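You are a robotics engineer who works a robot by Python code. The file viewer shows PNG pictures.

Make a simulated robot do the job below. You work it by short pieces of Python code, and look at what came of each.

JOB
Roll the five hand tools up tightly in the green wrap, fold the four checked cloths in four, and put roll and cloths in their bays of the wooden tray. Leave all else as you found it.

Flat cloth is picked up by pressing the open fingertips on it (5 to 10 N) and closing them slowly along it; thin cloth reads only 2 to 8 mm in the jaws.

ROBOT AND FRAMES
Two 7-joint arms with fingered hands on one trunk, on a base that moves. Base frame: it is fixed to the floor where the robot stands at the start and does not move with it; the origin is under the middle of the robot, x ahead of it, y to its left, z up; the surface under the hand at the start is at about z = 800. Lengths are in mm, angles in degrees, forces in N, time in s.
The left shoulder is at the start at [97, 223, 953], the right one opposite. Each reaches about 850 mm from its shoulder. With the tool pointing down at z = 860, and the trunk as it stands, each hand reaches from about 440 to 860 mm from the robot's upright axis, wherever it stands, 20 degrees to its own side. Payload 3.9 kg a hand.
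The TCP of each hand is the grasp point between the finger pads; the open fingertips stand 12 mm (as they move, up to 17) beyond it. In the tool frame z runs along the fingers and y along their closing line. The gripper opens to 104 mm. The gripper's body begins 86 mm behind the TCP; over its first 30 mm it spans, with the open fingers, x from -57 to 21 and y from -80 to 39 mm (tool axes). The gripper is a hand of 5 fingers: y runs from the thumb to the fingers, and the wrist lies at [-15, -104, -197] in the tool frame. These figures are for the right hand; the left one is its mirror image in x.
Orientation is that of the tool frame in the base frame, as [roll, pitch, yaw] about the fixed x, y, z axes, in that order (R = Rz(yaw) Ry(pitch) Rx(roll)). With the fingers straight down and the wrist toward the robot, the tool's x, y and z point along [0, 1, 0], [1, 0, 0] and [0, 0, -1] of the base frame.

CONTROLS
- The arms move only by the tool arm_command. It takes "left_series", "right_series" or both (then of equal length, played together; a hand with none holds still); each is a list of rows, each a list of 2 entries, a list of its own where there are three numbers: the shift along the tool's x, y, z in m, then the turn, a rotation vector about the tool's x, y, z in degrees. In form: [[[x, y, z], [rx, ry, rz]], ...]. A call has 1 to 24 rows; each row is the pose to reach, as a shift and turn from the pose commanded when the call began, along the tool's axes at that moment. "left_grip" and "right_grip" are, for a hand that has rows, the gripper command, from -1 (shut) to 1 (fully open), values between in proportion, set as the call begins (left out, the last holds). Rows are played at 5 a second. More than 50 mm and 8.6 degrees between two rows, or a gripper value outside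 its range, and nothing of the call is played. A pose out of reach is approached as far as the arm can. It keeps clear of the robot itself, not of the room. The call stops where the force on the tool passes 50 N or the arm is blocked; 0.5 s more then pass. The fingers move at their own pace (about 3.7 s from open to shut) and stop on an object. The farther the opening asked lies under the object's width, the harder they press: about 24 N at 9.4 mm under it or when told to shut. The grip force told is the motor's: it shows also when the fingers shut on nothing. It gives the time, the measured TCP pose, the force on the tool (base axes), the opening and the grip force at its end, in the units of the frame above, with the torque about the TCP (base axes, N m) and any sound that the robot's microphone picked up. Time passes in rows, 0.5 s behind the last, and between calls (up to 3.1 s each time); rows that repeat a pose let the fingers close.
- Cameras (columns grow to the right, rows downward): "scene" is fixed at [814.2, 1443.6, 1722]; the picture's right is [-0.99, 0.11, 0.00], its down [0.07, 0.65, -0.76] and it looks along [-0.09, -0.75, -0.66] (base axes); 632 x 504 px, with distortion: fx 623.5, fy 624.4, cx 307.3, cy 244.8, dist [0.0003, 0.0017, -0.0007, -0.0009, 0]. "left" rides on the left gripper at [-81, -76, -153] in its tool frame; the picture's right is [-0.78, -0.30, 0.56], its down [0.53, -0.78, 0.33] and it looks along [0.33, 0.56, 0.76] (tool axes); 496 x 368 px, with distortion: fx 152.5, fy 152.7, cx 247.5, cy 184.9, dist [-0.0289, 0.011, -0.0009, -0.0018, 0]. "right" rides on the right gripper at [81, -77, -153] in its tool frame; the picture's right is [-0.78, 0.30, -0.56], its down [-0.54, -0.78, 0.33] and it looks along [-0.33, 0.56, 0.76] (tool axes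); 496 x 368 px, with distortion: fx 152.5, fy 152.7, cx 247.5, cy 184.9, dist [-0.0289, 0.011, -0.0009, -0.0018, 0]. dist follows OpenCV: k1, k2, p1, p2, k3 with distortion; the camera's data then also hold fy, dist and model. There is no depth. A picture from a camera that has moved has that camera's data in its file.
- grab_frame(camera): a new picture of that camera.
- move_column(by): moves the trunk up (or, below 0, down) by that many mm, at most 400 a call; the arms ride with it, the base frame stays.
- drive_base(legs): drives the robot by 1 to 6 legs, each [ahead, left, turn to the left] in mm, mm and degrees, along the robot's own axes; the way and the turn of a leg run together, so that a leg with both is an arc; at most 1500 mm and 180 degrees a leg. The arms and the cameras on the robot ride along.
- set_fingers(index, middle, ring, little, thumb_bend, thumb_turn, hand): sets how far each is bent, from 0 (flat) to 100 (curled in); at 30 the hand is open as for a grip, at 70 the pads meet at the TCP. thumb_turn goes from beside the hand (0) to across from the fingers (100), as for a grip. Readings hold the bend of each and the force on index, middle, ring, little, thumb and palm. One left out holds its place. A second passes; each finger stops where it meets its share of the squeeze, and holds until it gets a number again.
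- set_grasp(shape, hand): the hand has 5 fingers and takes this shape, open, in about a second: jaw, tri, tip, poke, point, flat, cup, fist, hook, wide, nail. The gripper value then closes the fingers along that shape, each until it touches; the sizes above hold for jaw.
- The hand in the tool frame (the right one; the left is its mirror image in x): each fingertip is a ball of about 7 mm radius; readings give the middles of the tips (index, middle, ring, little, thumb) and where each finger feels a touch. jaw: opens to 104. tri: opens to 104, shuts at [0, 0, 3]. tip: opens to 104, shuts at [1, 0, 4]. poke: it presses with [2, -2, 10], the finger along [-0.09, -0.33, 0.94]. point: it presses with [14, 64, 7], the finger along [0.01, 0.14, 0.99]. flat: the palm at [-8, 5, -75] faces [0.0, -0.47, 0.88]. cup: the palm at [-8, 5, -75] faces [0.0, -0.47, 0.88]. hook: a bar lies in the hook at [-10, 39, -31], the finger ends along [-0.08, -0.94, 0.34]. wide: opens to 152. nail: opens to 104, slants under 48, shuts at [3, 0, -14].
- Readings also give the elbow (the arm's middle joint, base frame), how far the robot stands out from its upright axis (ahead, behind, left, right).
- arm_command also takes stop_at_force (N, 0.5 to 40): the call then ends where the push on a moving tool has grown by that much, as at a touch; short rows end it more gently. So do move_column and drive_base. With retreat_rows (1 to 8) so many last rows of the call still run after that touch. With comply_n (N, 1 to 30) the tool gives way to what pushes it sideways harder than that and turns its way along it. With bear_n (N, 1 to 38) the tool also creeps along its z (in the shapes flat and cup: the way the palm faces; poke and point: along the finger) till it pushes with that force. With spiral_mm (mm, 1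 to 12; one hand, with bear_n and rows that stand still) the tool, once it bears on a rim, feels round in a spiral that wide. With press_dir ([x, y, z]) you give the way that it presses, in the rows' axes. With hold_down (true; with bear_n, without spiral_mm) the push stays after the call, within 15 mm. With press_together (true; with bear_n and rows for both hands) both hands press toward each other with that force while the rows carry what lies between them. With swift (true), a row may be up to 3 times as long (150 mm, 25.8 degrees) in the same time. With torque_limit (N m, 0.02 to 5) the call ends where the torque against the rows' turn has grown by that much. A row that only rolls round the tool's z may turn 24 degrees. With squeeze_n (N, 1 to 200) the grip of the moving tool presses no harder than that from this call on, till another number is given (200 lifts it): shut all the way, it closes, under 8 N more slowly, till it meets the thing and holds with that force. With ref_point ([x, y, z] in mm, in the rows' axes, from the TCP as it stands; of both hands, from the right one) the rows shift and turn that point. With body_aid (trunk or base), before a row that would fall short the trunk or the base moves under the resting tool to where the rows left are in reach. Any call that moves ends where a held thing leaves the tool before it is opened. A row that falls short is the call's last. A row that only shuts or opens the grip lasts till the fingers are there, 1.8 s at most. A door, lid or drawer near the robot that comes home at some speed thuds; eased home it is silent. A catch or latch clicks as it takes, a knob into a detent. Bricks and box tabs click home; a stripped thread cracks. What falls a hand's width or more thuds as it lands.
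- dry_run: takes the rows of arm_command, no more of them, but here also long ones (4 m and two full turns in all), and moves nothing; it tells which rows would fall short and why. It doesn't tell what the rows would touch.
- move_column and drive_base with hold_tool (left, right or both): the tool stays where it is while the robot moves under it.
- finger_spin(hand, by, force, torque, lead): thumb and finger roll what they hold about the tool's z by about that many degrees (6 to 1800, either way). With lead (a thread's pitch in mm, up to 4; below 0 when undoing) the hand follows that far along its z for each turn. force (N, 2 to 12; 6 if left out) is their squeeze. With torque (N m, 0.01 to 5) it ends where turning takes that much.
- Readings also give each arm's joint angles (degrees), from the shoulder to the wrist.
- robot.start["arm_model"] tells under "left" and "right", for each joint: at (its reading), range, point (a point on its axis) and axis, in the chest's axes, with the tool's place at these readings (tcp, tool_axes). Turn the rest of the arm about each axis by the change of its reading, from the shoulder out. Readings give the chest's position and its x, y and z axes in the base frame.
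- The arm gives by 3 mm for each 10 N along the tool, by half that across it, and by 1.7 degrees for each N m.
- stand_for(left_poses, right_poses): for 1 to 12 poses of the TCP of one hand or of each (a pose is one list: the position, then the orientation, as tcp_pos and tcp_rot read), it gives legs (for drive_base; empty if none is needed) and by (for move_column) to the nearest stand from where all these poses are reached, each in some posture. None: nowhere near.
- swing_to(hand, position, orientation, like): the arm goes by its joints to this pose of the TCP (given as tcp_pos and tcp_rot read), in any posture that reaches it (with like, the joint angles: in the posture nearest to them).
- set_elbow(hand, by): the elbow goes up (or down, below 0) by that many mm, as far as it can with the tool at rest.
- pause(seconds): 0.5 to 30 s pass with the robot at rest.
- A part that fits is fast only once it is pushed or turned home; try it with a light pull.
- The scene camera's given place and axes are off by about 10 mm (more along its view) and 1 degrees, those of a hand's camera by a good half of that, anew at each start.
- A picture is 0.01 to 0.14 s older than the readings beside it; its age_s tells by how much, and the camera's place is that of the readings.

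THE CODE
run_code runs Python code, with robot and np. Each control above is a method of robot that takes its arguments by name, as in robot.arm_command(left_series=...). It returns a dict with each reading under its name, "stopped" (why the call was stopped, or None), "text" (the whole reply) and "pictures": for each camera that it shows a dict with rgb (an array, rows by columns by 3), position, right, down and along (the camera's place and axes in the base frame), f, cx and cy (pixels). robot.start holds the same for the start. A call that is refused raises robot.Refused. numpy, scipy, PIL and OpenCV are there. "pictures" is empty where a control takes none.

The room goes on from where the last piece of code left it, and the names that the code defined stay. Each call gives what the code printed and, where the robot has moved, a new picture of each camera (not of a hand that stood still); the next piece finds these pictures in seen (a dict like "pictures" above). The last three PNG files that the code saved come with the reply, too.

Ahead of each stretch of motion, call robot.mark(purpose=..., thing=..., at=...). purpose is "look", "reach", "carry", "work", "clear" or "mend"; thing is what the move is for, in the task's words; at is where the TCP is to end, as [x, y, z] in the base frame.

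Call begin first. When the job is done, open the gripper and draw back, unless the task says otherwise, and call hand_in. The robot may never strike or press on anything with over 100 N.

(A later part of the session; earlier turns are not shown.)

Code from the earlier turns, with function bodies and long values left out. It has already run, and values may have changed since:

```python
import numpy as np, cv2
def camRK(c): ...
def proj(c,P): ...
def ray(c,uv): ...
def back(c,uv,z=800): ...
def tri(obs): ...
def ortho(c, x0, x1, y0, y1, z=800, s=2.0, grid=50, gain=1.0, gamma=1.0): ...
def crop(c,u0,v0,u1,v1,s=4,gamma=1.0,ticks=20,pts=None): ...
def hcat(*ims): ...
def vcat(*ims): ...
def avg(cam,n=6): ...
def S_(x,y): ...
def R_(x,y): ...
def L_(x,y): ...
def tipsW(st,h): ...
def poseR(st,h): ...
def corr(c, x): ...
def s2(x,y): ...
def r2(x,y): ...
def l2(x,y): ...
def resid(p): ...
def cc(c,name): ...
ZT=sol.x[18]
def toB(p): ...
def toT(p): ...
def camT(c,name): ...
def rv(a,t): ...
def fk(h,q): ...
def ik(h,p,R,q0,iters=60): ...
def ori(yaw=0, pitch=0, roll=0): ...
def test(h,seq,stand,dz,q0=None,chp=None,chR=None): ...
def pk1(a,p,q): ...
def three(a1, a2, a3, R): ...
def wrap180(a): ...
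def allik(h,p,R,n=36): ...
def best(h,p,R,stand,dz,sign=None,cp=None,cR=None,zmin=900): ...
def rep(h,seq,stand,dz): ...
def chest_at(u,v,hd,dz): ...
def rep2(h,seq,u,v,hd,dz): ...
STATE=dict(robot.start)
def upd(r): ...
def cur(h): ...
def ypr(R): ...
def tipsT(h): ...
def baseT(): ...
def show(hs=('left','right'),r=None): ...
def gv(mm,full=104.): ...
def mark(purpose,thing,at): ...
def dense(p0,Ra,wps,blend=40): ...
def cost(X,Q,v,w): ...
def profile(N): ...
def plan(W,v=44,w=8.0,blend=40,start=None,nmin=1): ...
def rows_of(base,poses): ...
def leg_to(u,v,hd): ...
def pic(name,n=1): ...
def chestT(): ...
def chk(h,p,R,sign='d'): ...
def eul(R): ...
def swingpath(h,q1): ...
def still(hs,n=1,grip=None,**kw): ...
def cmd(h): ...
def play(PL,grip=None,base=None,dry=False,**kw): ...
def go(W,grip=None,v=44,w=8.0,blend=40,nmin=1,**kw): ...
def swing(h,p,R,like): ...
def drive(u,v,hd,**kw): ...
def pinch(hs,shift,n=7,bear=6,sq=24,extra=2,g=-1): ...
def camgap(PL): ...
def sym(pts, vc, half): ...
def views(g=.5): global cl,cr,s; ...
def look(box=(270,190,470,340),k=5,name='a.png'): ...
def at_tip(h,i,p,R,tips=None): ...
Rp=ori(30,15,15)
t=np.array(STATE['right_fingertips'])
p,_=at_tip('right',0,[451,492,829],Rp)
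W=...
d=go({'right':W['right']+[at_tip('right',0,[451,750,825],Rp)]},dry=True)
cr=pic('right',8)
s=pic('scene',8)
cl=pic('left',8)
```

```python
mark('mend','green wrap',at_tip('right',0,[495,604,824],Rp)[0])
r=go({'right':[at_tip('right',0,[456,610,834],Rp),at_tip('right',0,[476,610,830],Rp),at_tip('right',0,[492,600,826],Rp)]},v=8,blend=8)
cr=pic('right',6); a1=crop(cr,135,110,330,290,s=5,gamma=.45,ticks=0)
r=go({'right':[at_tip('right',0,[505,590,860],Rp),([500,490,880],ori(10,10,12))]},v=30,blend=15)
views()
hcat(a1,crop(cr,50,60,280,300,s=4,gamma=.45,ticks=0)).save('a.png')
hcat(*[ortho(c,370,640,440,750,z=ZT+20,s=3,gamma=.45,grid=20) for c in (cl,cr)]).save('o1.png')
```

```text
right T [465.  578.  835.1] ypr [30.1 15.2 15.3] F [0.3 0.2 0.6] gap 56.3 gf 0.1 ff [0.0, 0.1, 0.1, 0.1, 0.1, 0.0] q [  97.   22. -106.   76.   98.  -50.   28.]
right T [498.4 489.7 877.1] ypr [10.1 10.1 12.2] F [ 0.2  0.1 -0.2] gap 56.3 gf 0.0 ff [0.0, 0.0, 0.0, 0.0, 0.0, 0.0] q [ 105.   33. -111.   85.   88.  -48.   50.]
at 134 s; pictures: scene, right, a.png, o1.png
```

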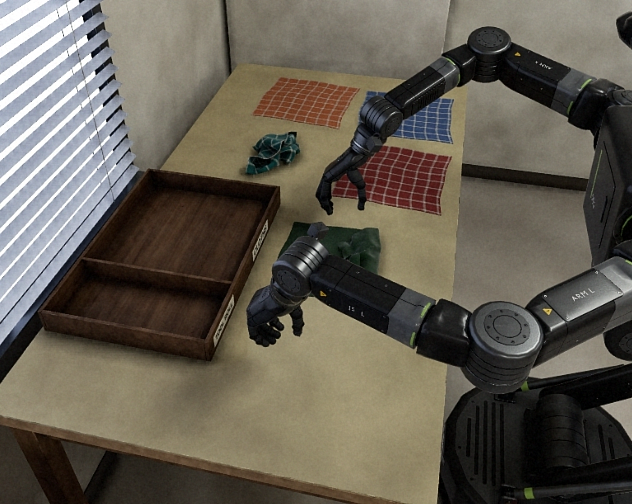

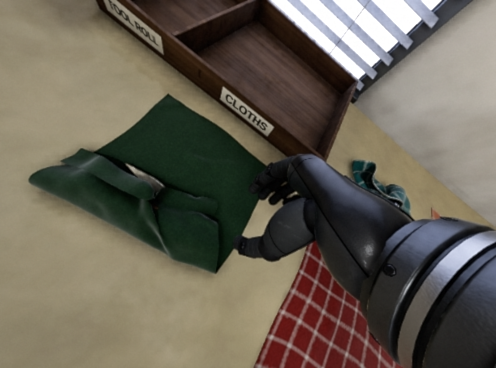

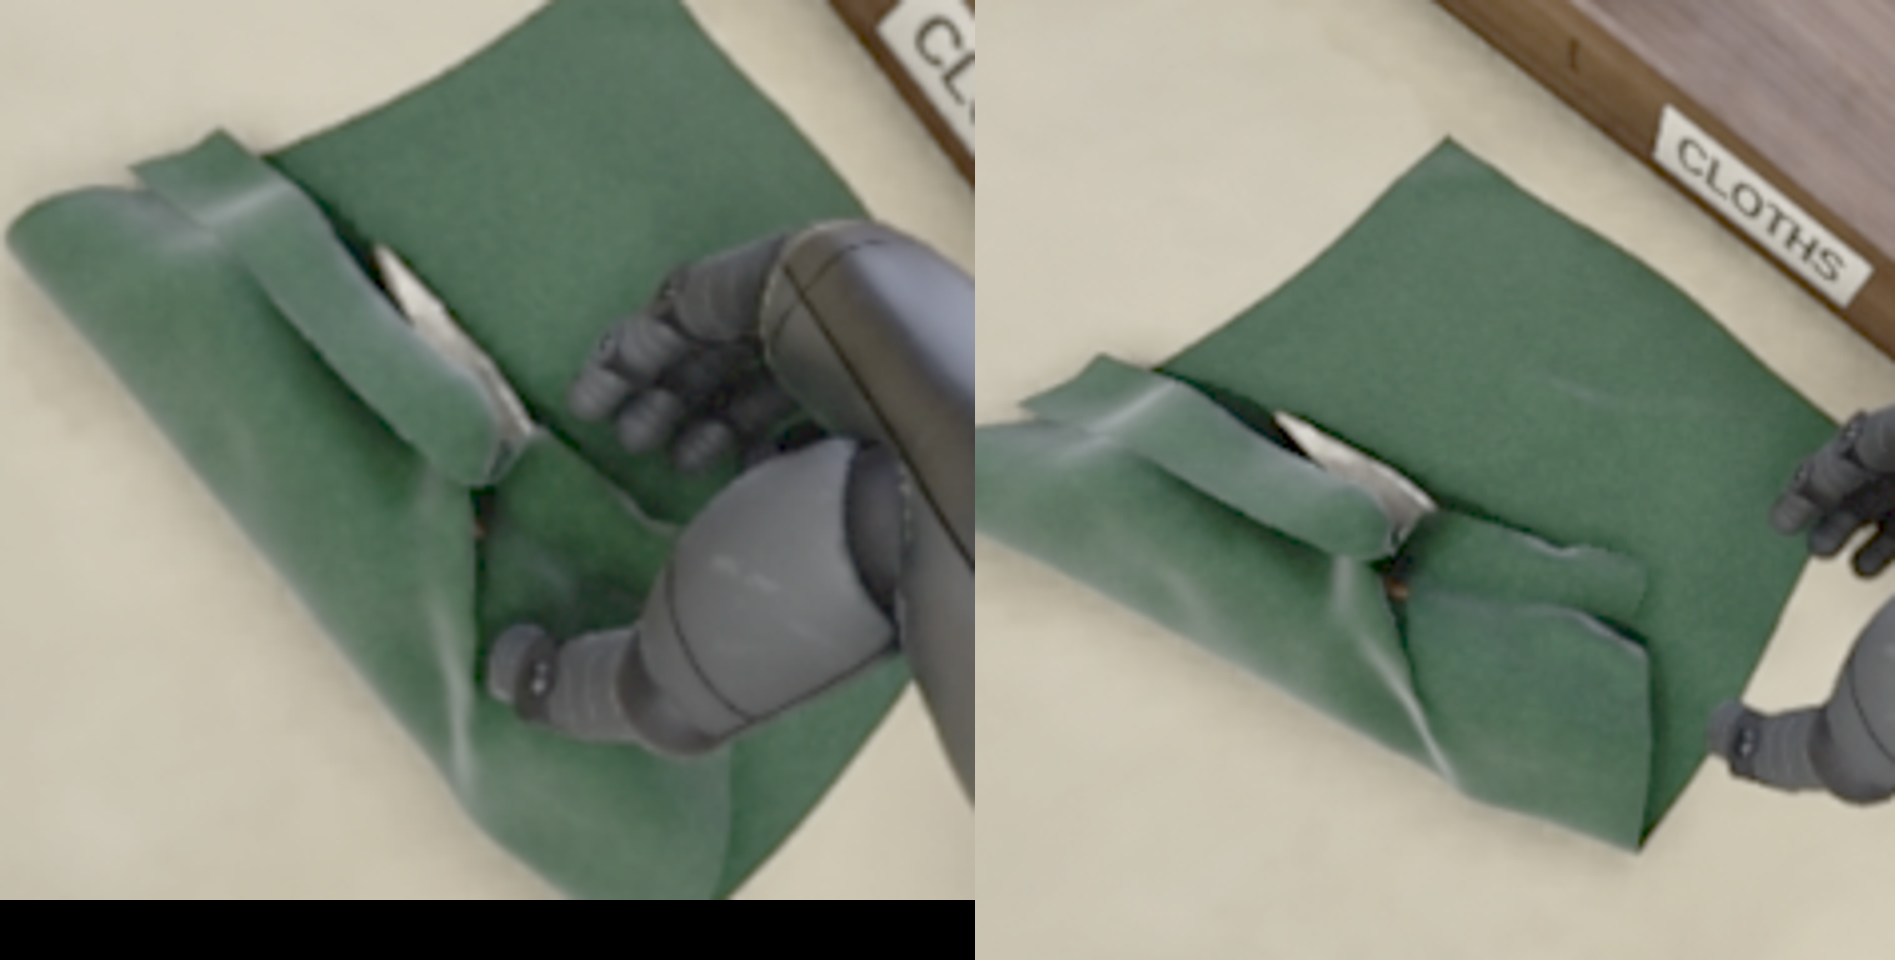

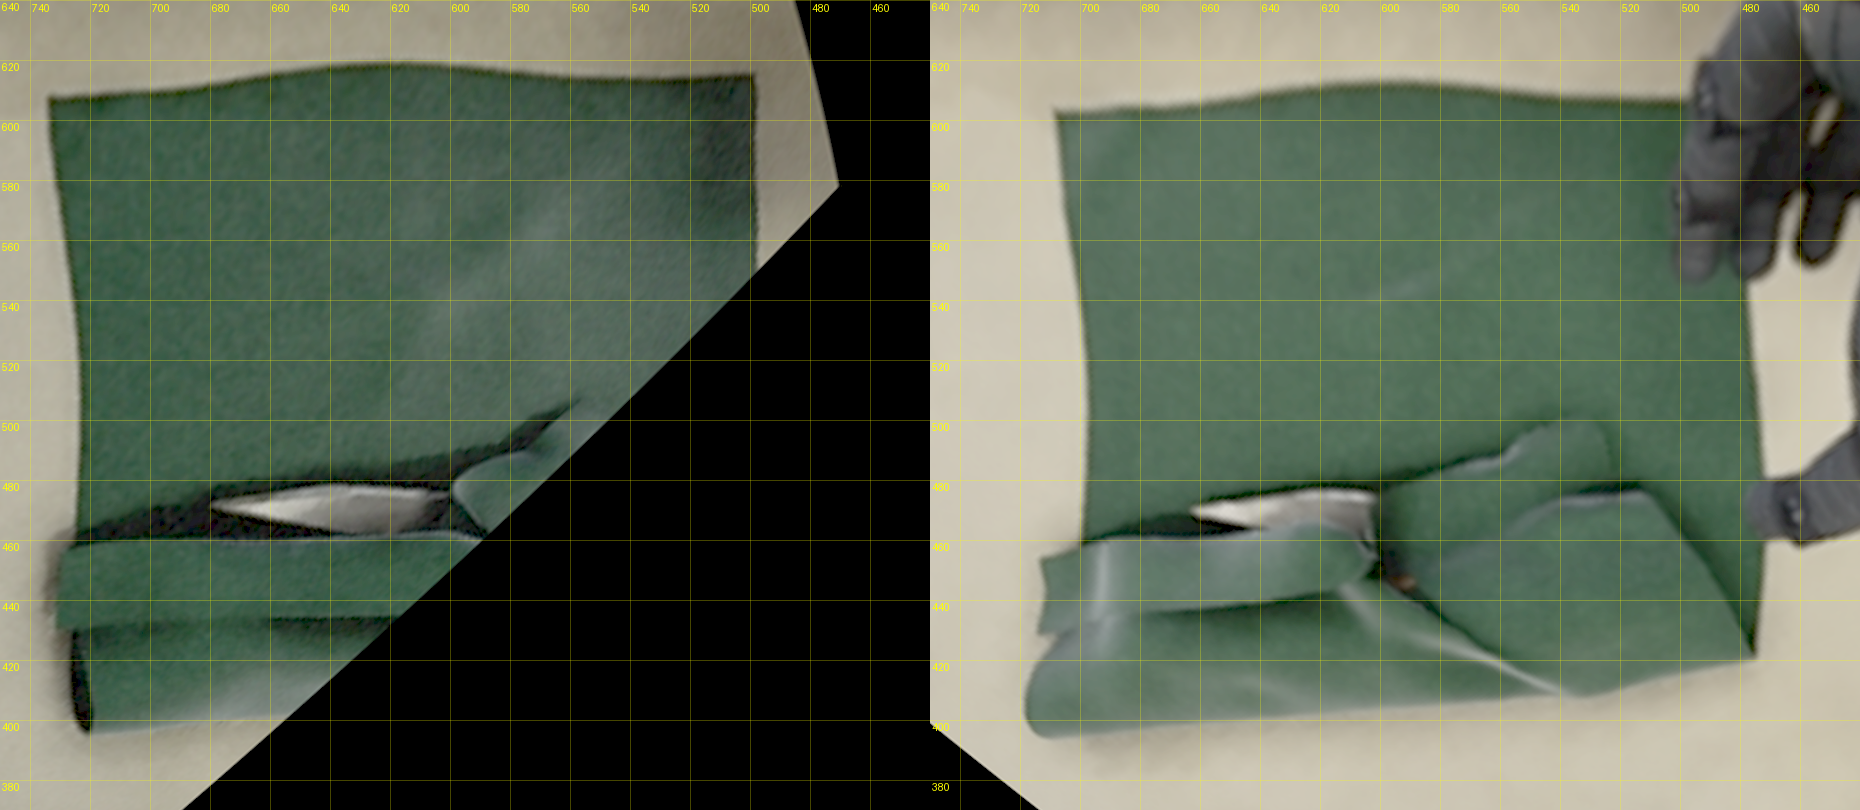

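```python
TIP56={'right':np.array(STATE['right_fingertips'])}; TIP56['left']=TIP56['right']*[-1,1,1]
Rq=ori(-5,-18,-8)
def th(p): return at_tip('left',4,p,Rq,TIP56['left'])
W={'left':[th([425,680,880]),th([421,632,860]),th([421,632,843])]}
d=go({'left':W['left']+[th([480,640,826])]},dry=True)
mark('mend','green wrap',th([421,632,843])[0])
r=go(W,grip={'left':gv(56)},v=34,blend=20)
views()
hcat(crop(cl,170,60,430,330,s=3.6,gamma=.45,ticks=0,pts=tipsT('left')),crop(cr,0,60,260,300,s=3.6,gamma=.45,ticks=0,pts=tipsT('left'))).save('a.png')
vcat(*[hcat(*[ortho(c,380,520,480,750,z=ZT+dz,s=3,gamma=.45,grid=20) for c in (cl,cr)]) for dz in (30,45)]).save('o1.png'); print(tipsT('left'),cl['position'],cr['position'])
```

```text
dry 10 every row is in reach
left fingertips at the last pose, as now bent (base frame): [[698.0, 435.0, 839.0], [706.0, 450.0, 836.0], [713.0, 466.0, 838.0], [718.0, 481.0, 848.0], [668.0, 454.0, 828.0]]
left T [453.6 630.  853.2] ypr [ -5.2 -17.7  -8.1] F [-0.1 -0.3  0.3] gap 55.3 gf 0.1 ff [0.0, 0.0, 0.0, 0.1, 0.0, 0.0] q [ 78.  32. -90. 111.  19. -69.  88.]
[[487.4 620.3 860.5]
 [489.7 636.9 858.2]
 [491.  654.2 861.3]
 [491.8 670.4 869.6]
 [420.3 632.4 839.4]] [331.1 581.6 983.9] [ 446.   526.7 1053.2]
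at 137 s; pictures: scene, left, a.png, o1.png
```

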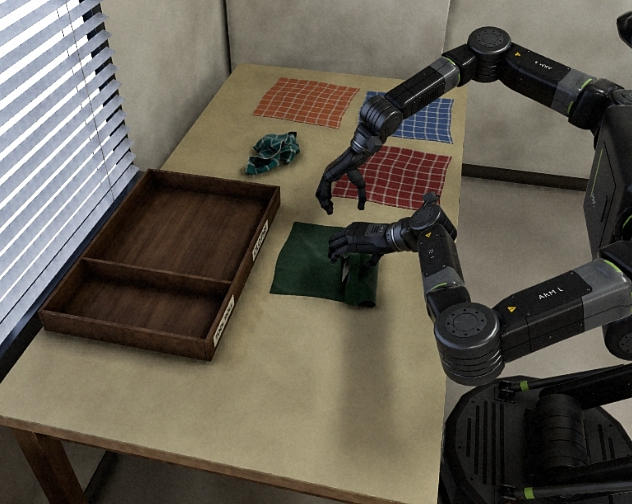

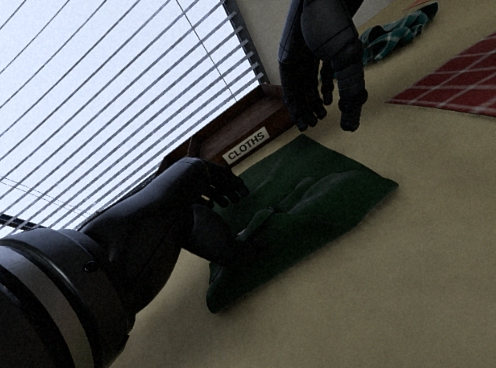

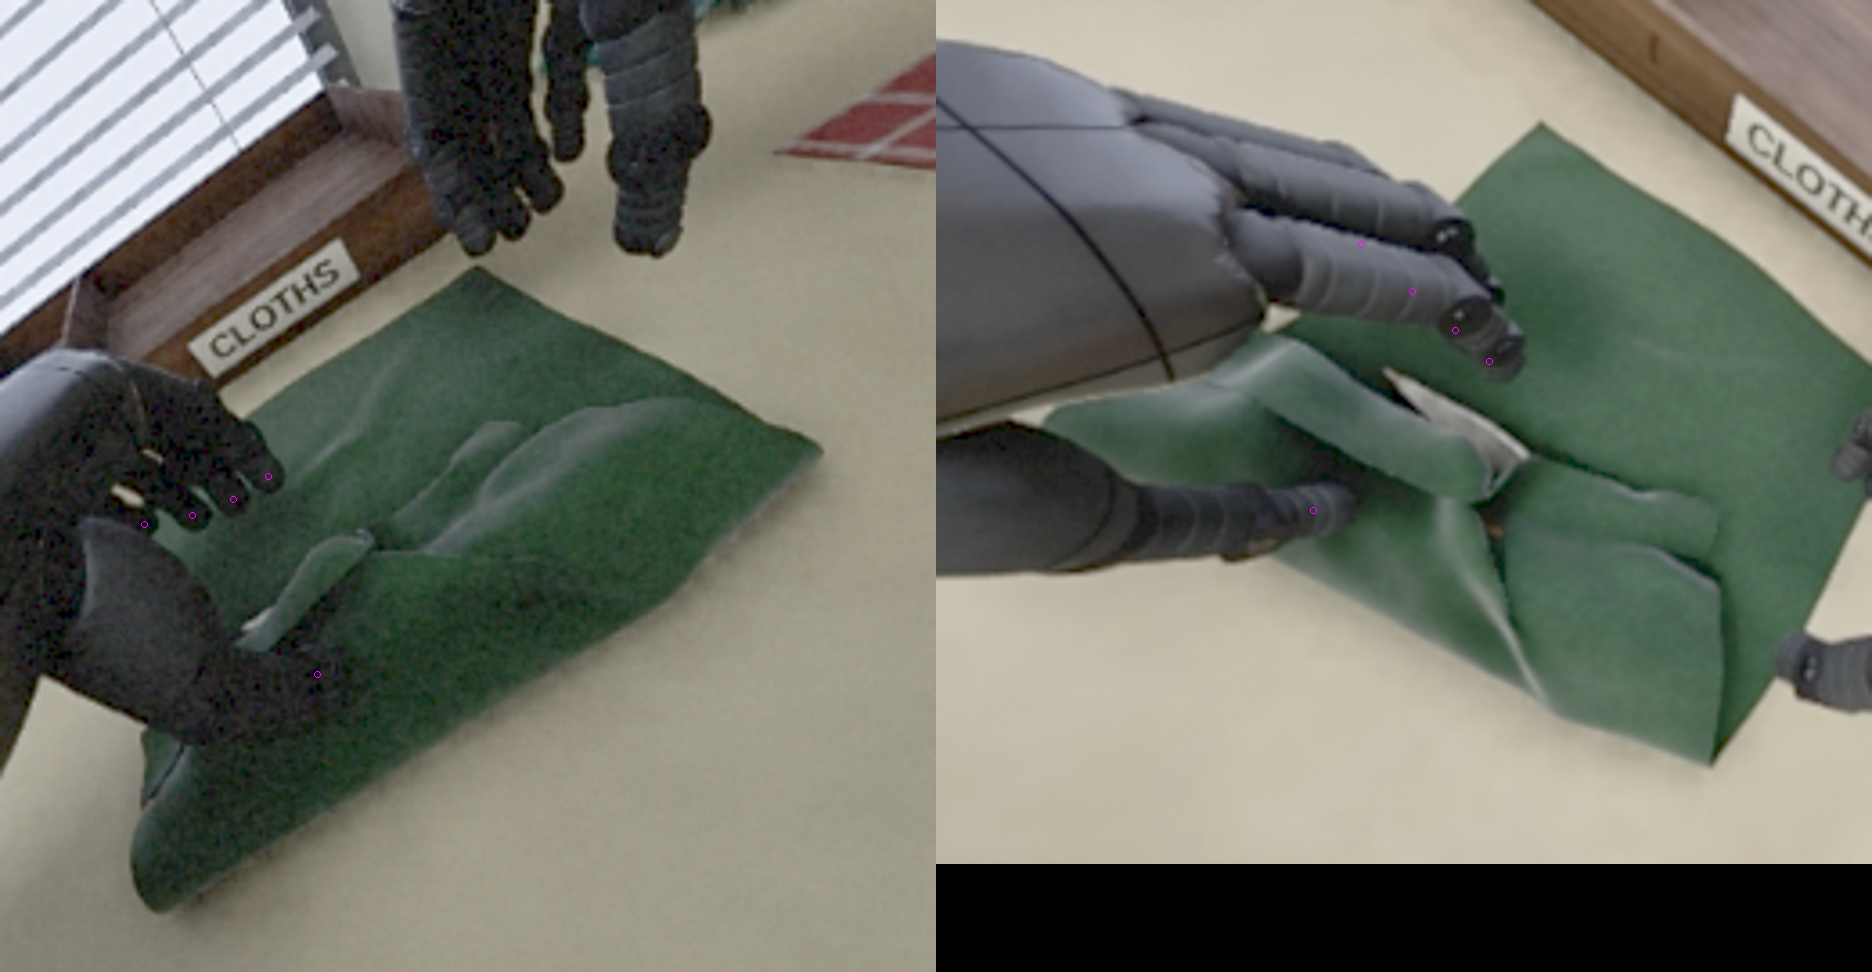

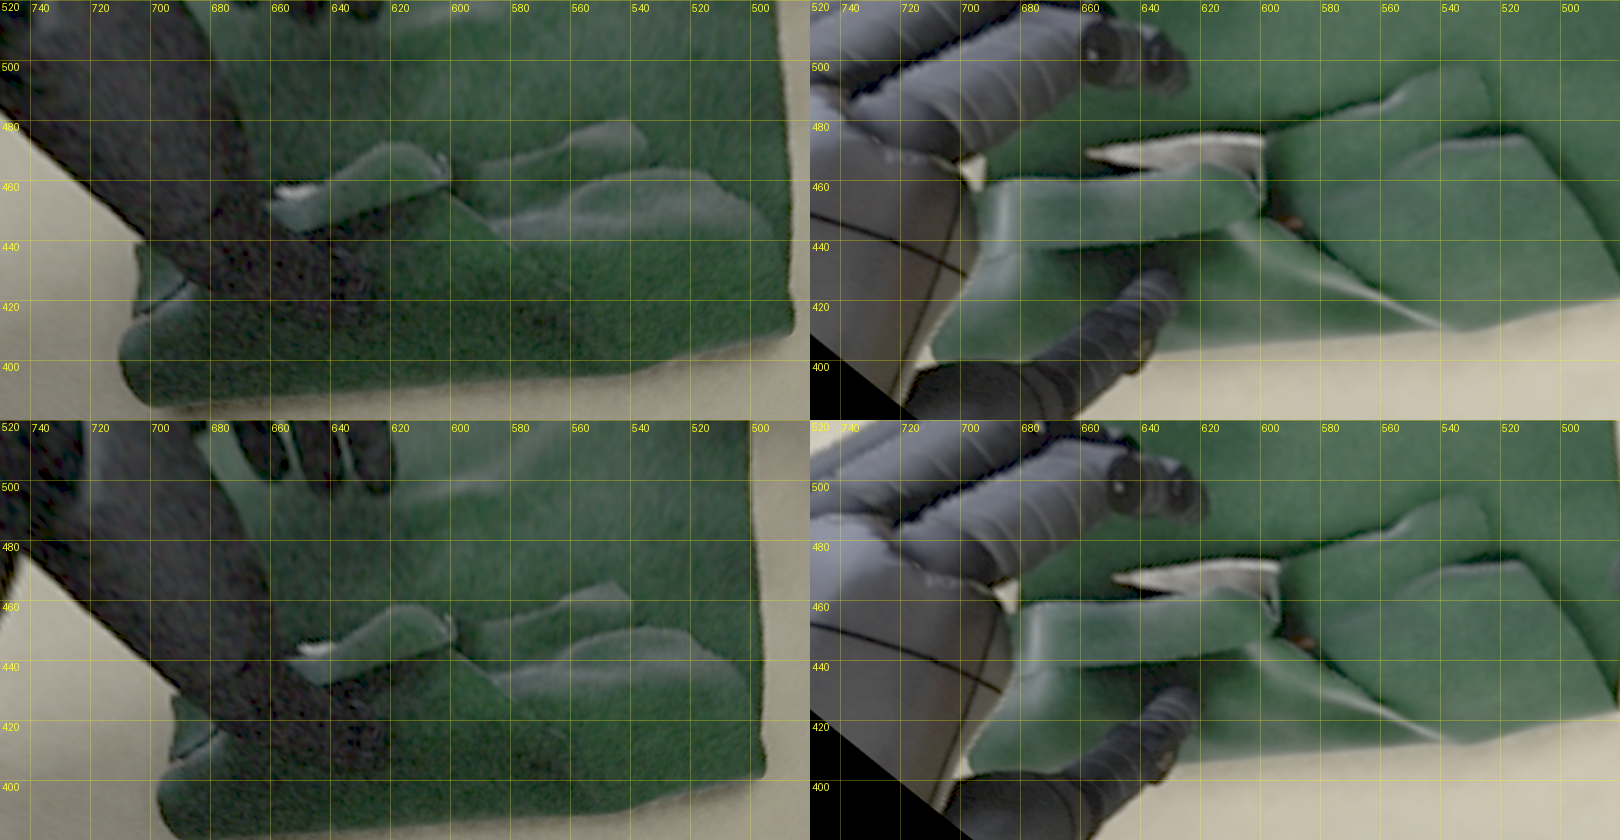

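```python
mark('mend','green wrap',th([488,640,826])[0])
r=go({'left':[th([432,632,845]),th([450,634,843]),th([470,637,834]),th([488,640,826])]},v=8,blend=8)
views()
hcat(crop(cl,170,60,430,330,s=3.6,gamma=.45,ticks=0),crop(cr,0,60,260,300,s=3.6,gamma=.45,ticks=0)).save('a.png')
hcat(*[ortho(c,380,540,460,750,z=ZT+20,s=3,gamma=.45,grid=20) for c in (cl,s)]).save('o1.png'); print(tipsT('left'))
```

```text
left T [520.6 638.4 836.5] ypr [ -5.2 -17.7  -8.1] F [-0.5 -0.1  0.3] gap 55.3 gf 0.0 ff [0.0, 0.0, 0.0, 0.0, 0.0, 0.0] q [ 78.  29. -89.  96.  22. -58.  83.]
[[554.4 628.7 843.8]
 [556.6 645.3 841.5]
 [558.  662.6 844.6]
 [558.8 678.8 852.9]
 [487.3 640.8 822.7]]
at 140 s; pictures: scene, left, a.png, o1.png
```

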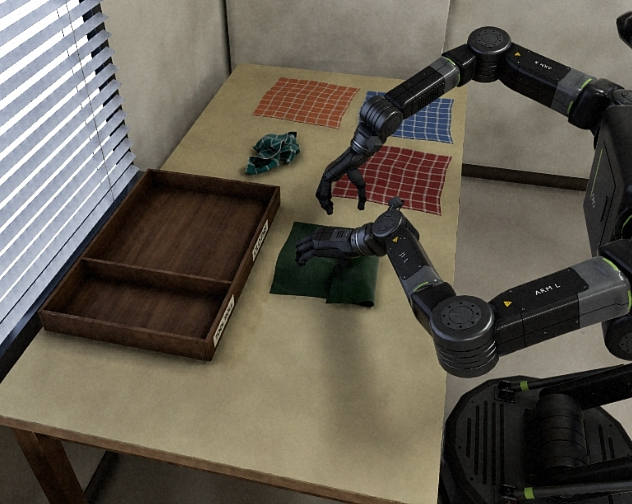

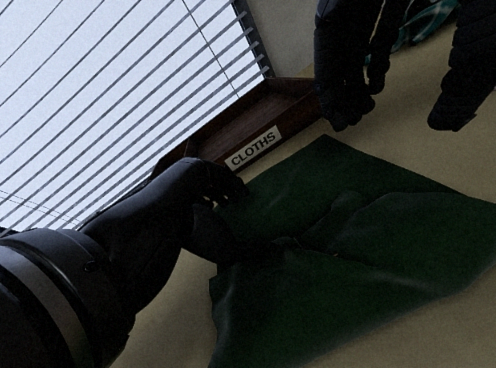

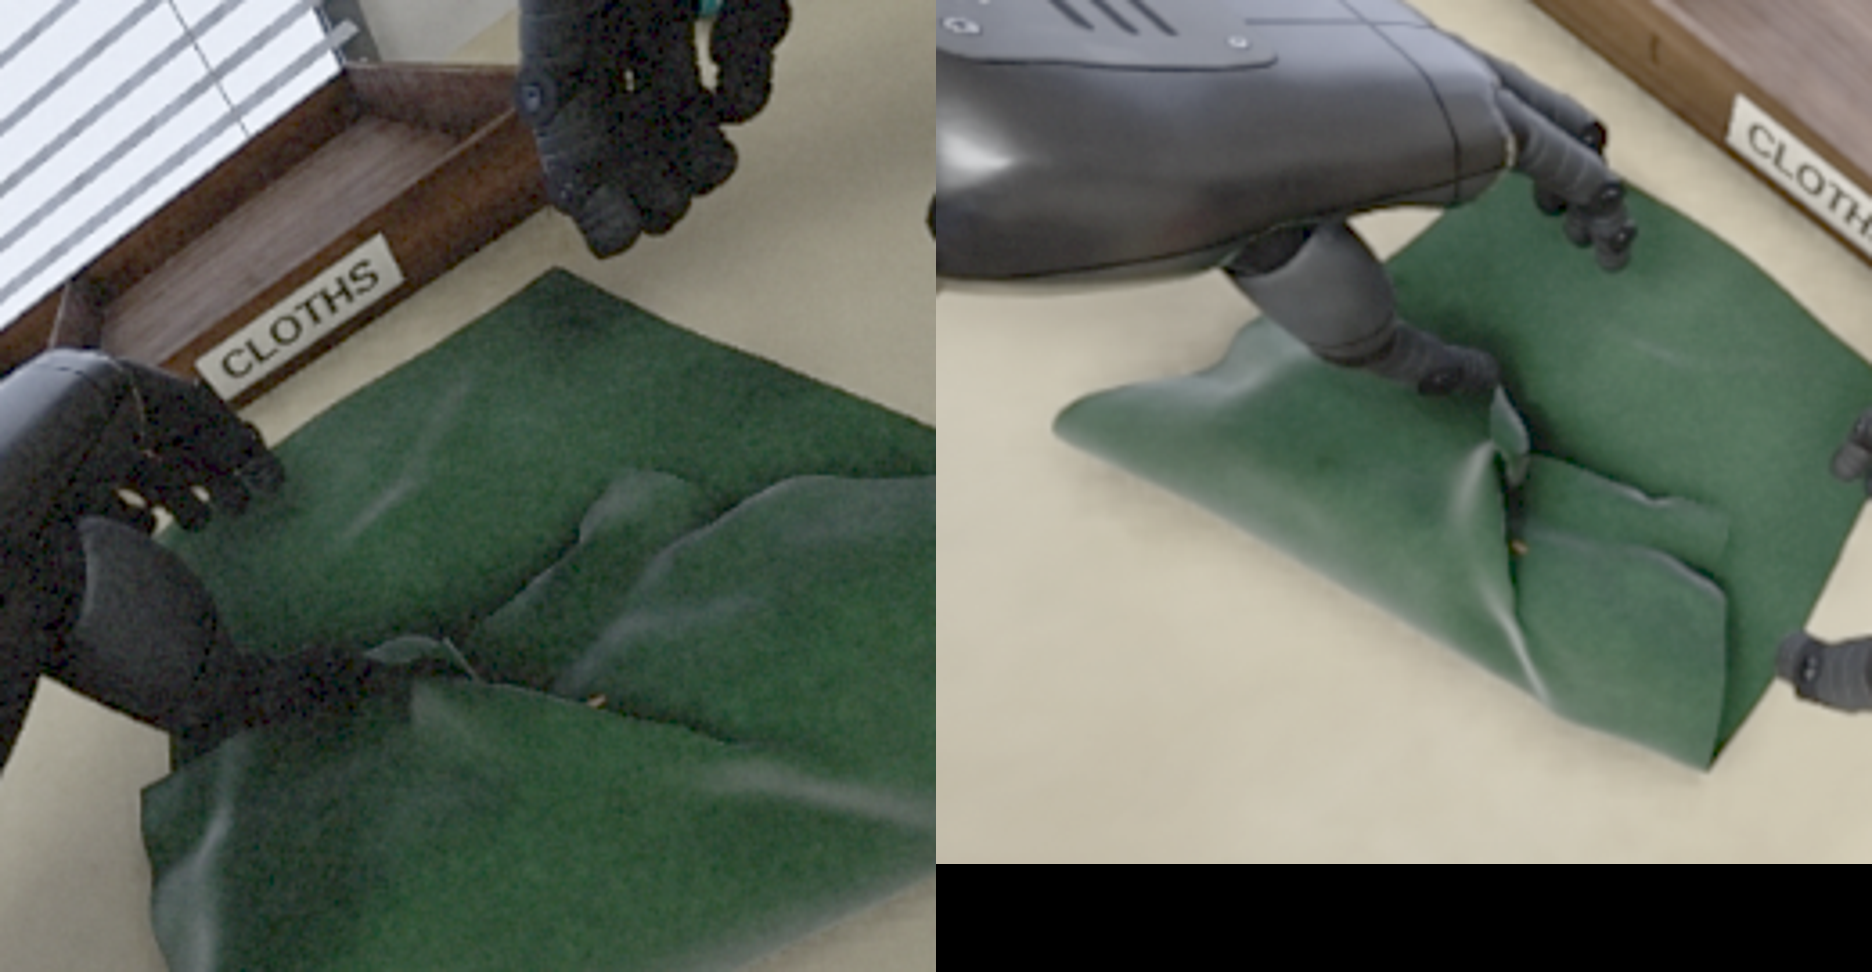

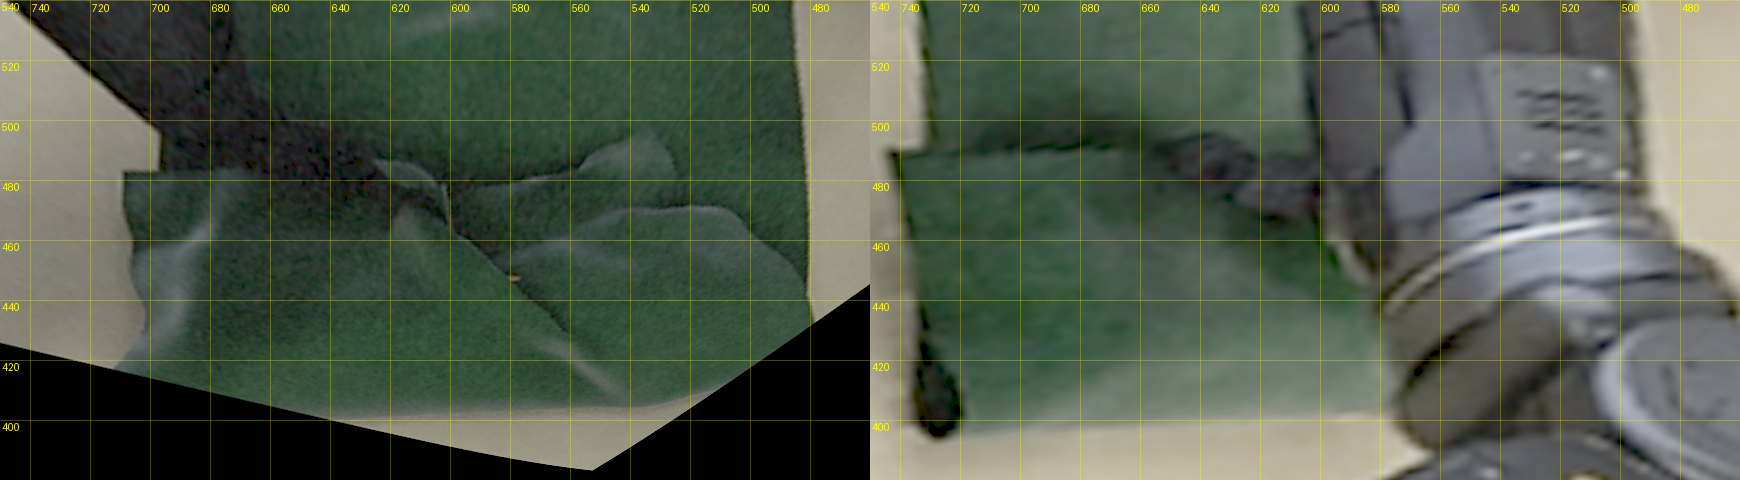

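```python
Rr=ori(5,-18,8)
def thr(p): return at_tip('right',4,p,Rr,TIP56['right'])
mark('mend','green wrap',thr([489,538,810])[0])
r=go({'left':[th([500,650,860]),([590,720,875],ori(-10,0,-10))],'right':[thr([485,490,860])]},v=30,blend=20)
r=go({'right':[thr([489,538,835]),thr([489,538,818])]},v=20,blend=15)
r=go({'right':[thr([489,538,808])]},v=2.5,stop_at_force=1.0)
print(tipsT('right')[4])
views()
hcat(crop(cl,230,100,496,368,s=3.6,gamma=.45,ticks=0),crop(cr,60,100,320,340,s=3.6,gamma=.45,ticks=0)).save('a.png')
```

```text
left T [590.1 720.  870.9] ypr [-10.2   0.2 -10.2] F [-0.   0.1 -0.2] gap 55.3 gf 0.1 ff [0.0, 0.0, 0.0, 0.1, 0.0, 0.0] q [ 89.  28. -87.  67.  73. -51.  36.]
right T [517.  491.4 871. ] ypr [  4.9 -17.7   8.3] F [-0.2  0.2 -0.7] gap 56.3 gf 0.0 ff [0.1, 0.0, 0.1, 0.1, 0.0, 0.0] q [  99.   39. -111.  103.   29.  -48.   94.]
right T [520.7 540.4 829.6] ypr [  5.  -17.7   8.3] F [-0.7 -0.1 -0.5] gap 56.3 gf 0.0 ff [0.0, 0.1, 0.0, 0.0, 0.0, 0.0] q [  92.   30. -110.   97.   23.  -50.   99.]
STOPPED: stopped in row 5 (right hand): the force on the tool changed by as much as was asked; the commanded pose now lies on the row's line, as far along as the tool got
right T [520.4 540.4 824.3] ypr [  5.  -17.6   8.3] F [-0.3  0.   0.1] gap 56.0 gf 0.0 ff [0.0, 0.0, 0.0, 0.0, 0.1, 0.0] q [  92.   30. -110.   96.   22.  -50.   99.]
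[486.9 538.4 810.4]
at 145 s; pictures: scene, right, left, a.png
```

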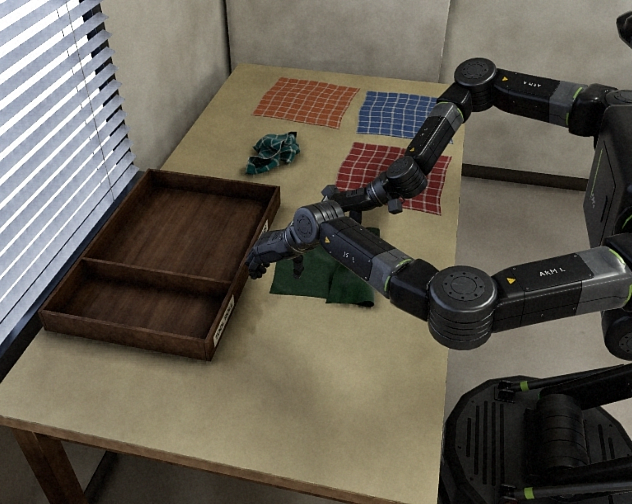

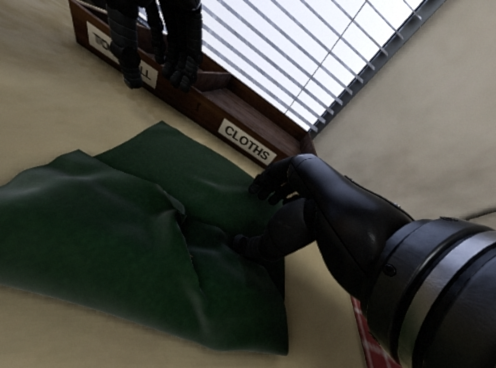

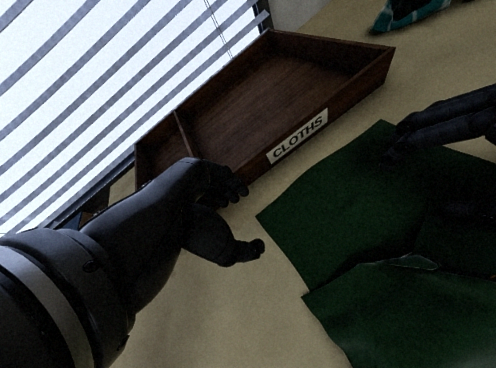

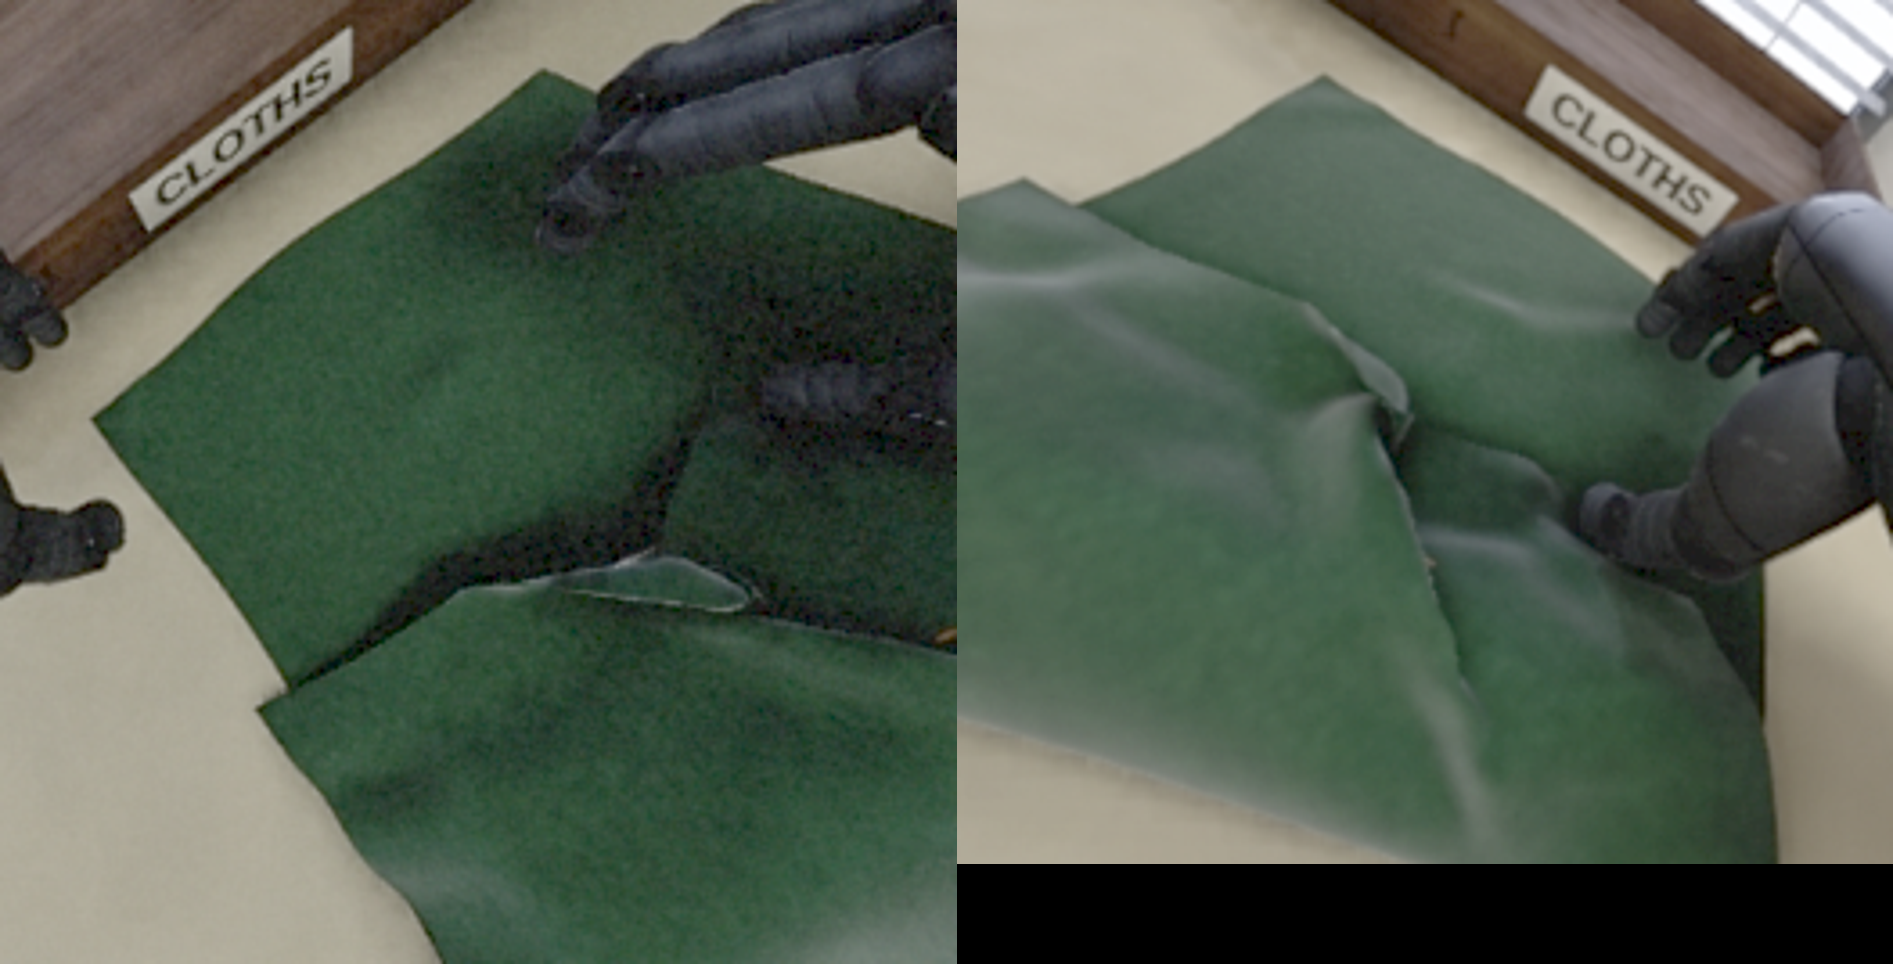

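```python
p,R=cur('right')
mark('mend','green wrap',p+[-2,-42,0])
r=go({'right':[(p+[0,-24,-0.3],R)]},v=5)
views()
hcat(crop(cl,230,100,496,368,s=3.6,gamma=.45,ticks=0),crop(cr,60,100,320,340,s=3.6,gamma=.45,ticks=0)).save('a.png')
hcat(*[ortho(c,380,640,440,750,z=ZT+2,s=3,gamma=.45,grid=20) for c in (cl,cr)]).save('o1.png')
```

```text
right T [520.5 516.3 824.5] ypr [  4.9 -17.6   8.4] F [-0.7  0.4  0.2] gap 56.3 gf 0.1 ff [0.1, 0.0, 0.0, 0.0, 0.0, 0.0] q [  92.   34. -109.   98.   22.  -48.   98.]
at 147 s; pictures: scene, right, a.png, o1.png
```

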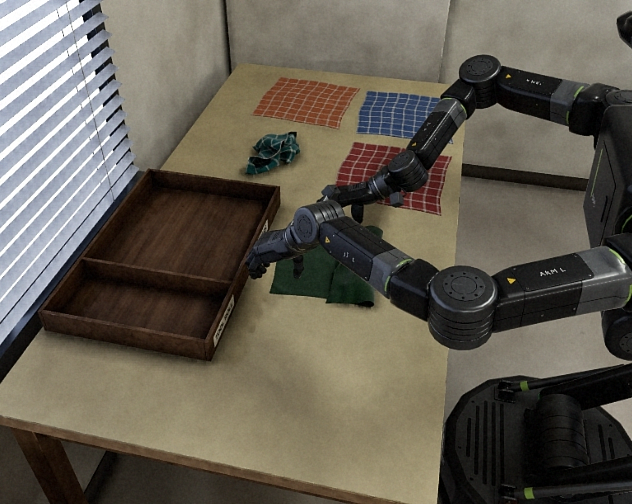

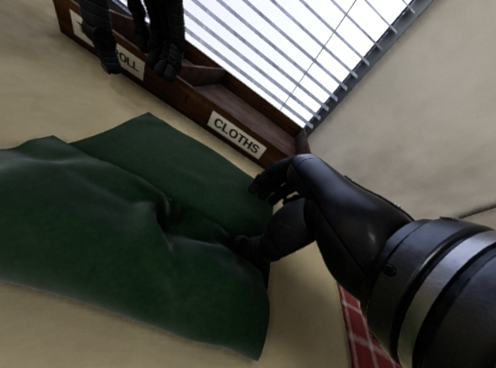

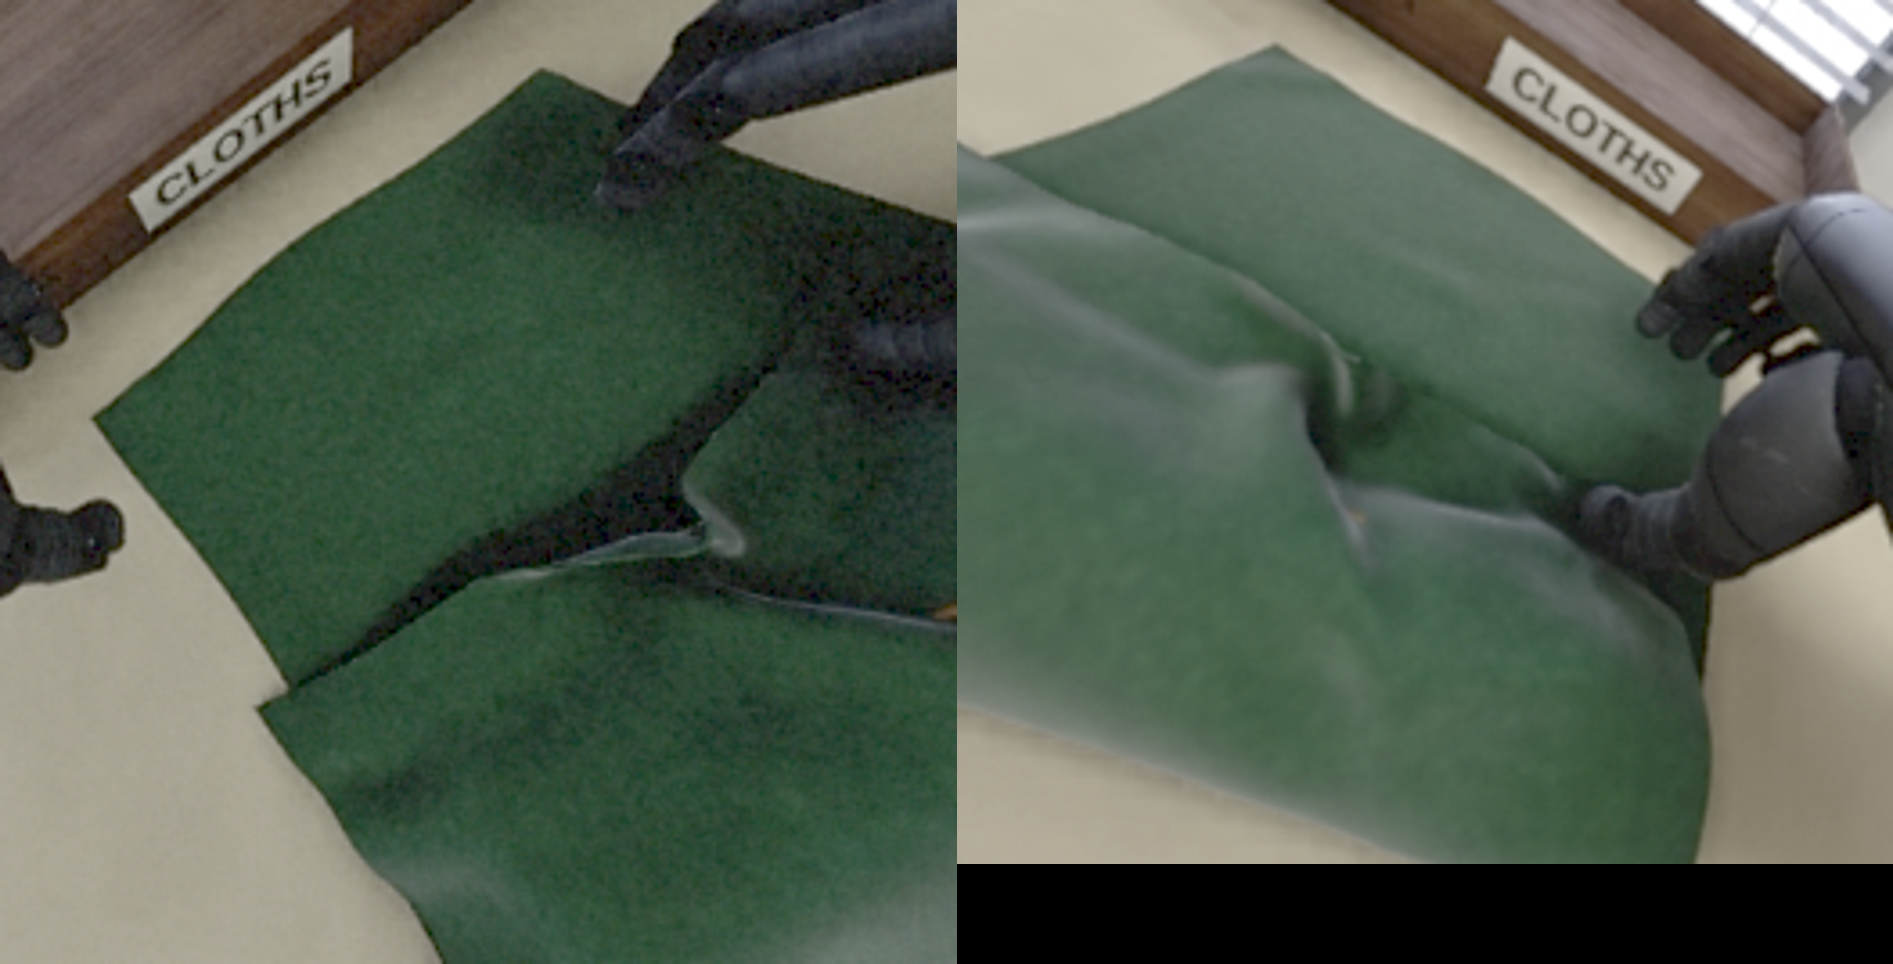

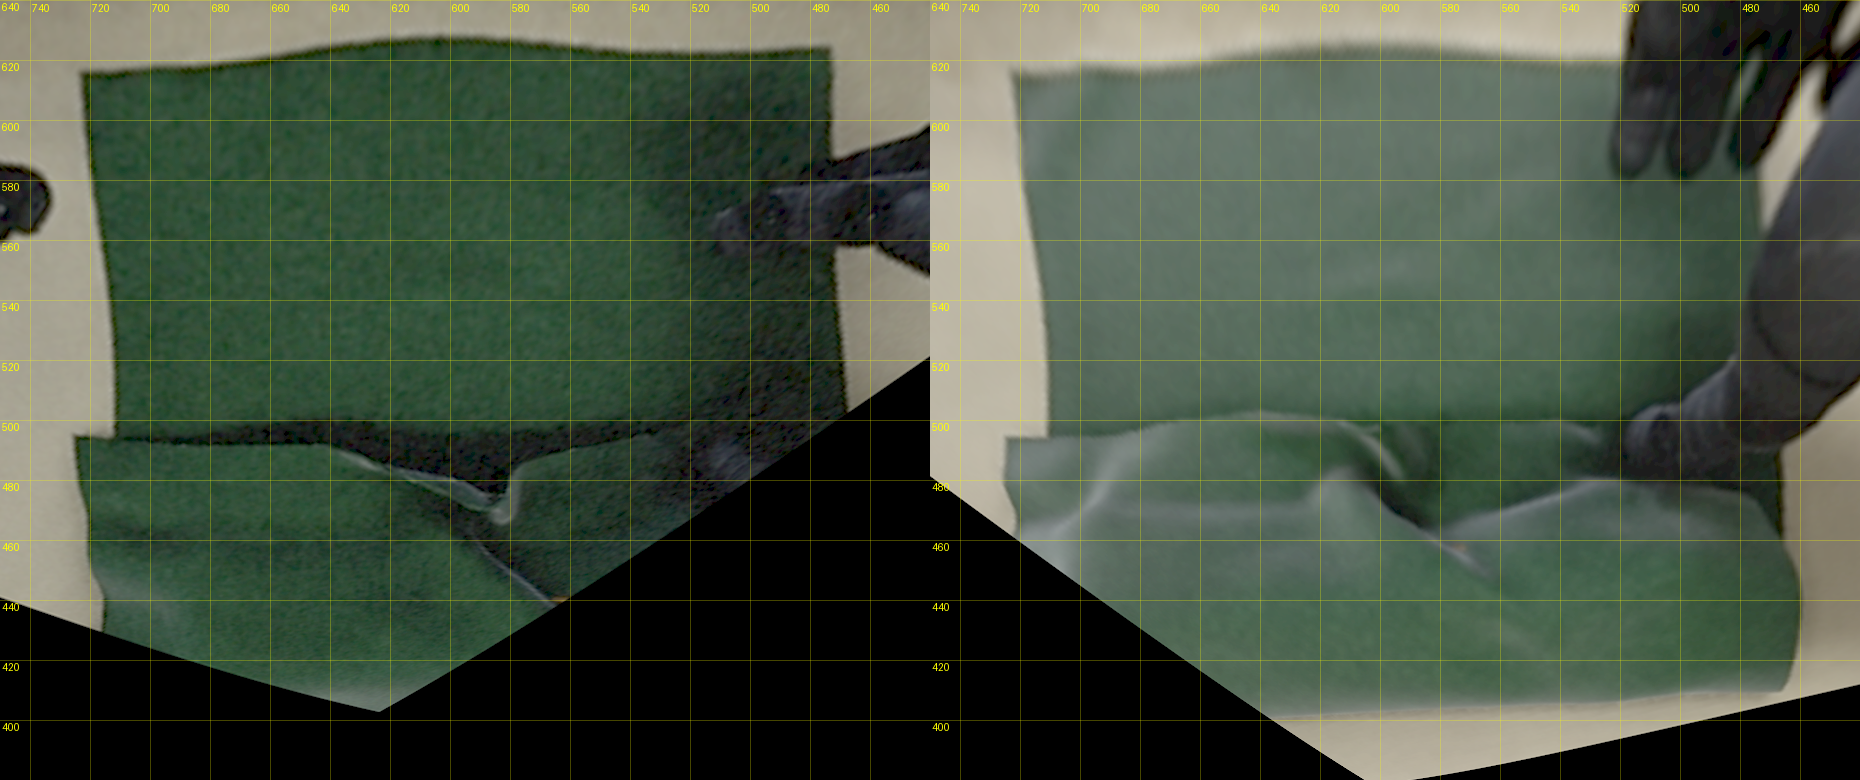

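```python
p,R=cmd('right')
r=go({'right':[(p+[0,-23,0],R)]},v=6)
p,R=cmd('right')
mark('reach','green wrap',[590,480,875])
r=go({'right':[(p+[0,0,30],R),([575,470,875],ori(10,0,10))]},v=30,blend=15)
views()
hcat(crop(cl,230,100,496,368,s=3.6,gamma=.45,ticks=0),crop(cr,0,100,270,368,s=3.6,gamma=.45,ticks=0)).save('a.png')
hcat(*[ortho(c,380,640,440,750,z=ZT+2,s=2.05,gamma=.45,grid=20) for c in (s,cl,cr)]).save('o1.png')
```

```text
right T [520.3 493.5 824.9] ypr [  4.9 -17.7   8.4] F [-1.1  0.5  0.4] gap 58.8 gf 0.0 ff [0.1, 0.0, 0.0, 0.0, 0.2, 0.0] q [  92.   37. -110.   99.   22.  -46.   97.]
right T [575.6 470.1 875.3] ypr [ 9.9 -0.2  9.9] F [-0.3  0.1 -0.3] gap 56.3 gf 0.1 ff [0.0, 0.1, 0.0, 0.1, 0.1, 0.0] q [ 103.   30. -112.   73.   85.  -39.   44.]
at 150 s; pictures: scene, right, a.png, o1.png
```

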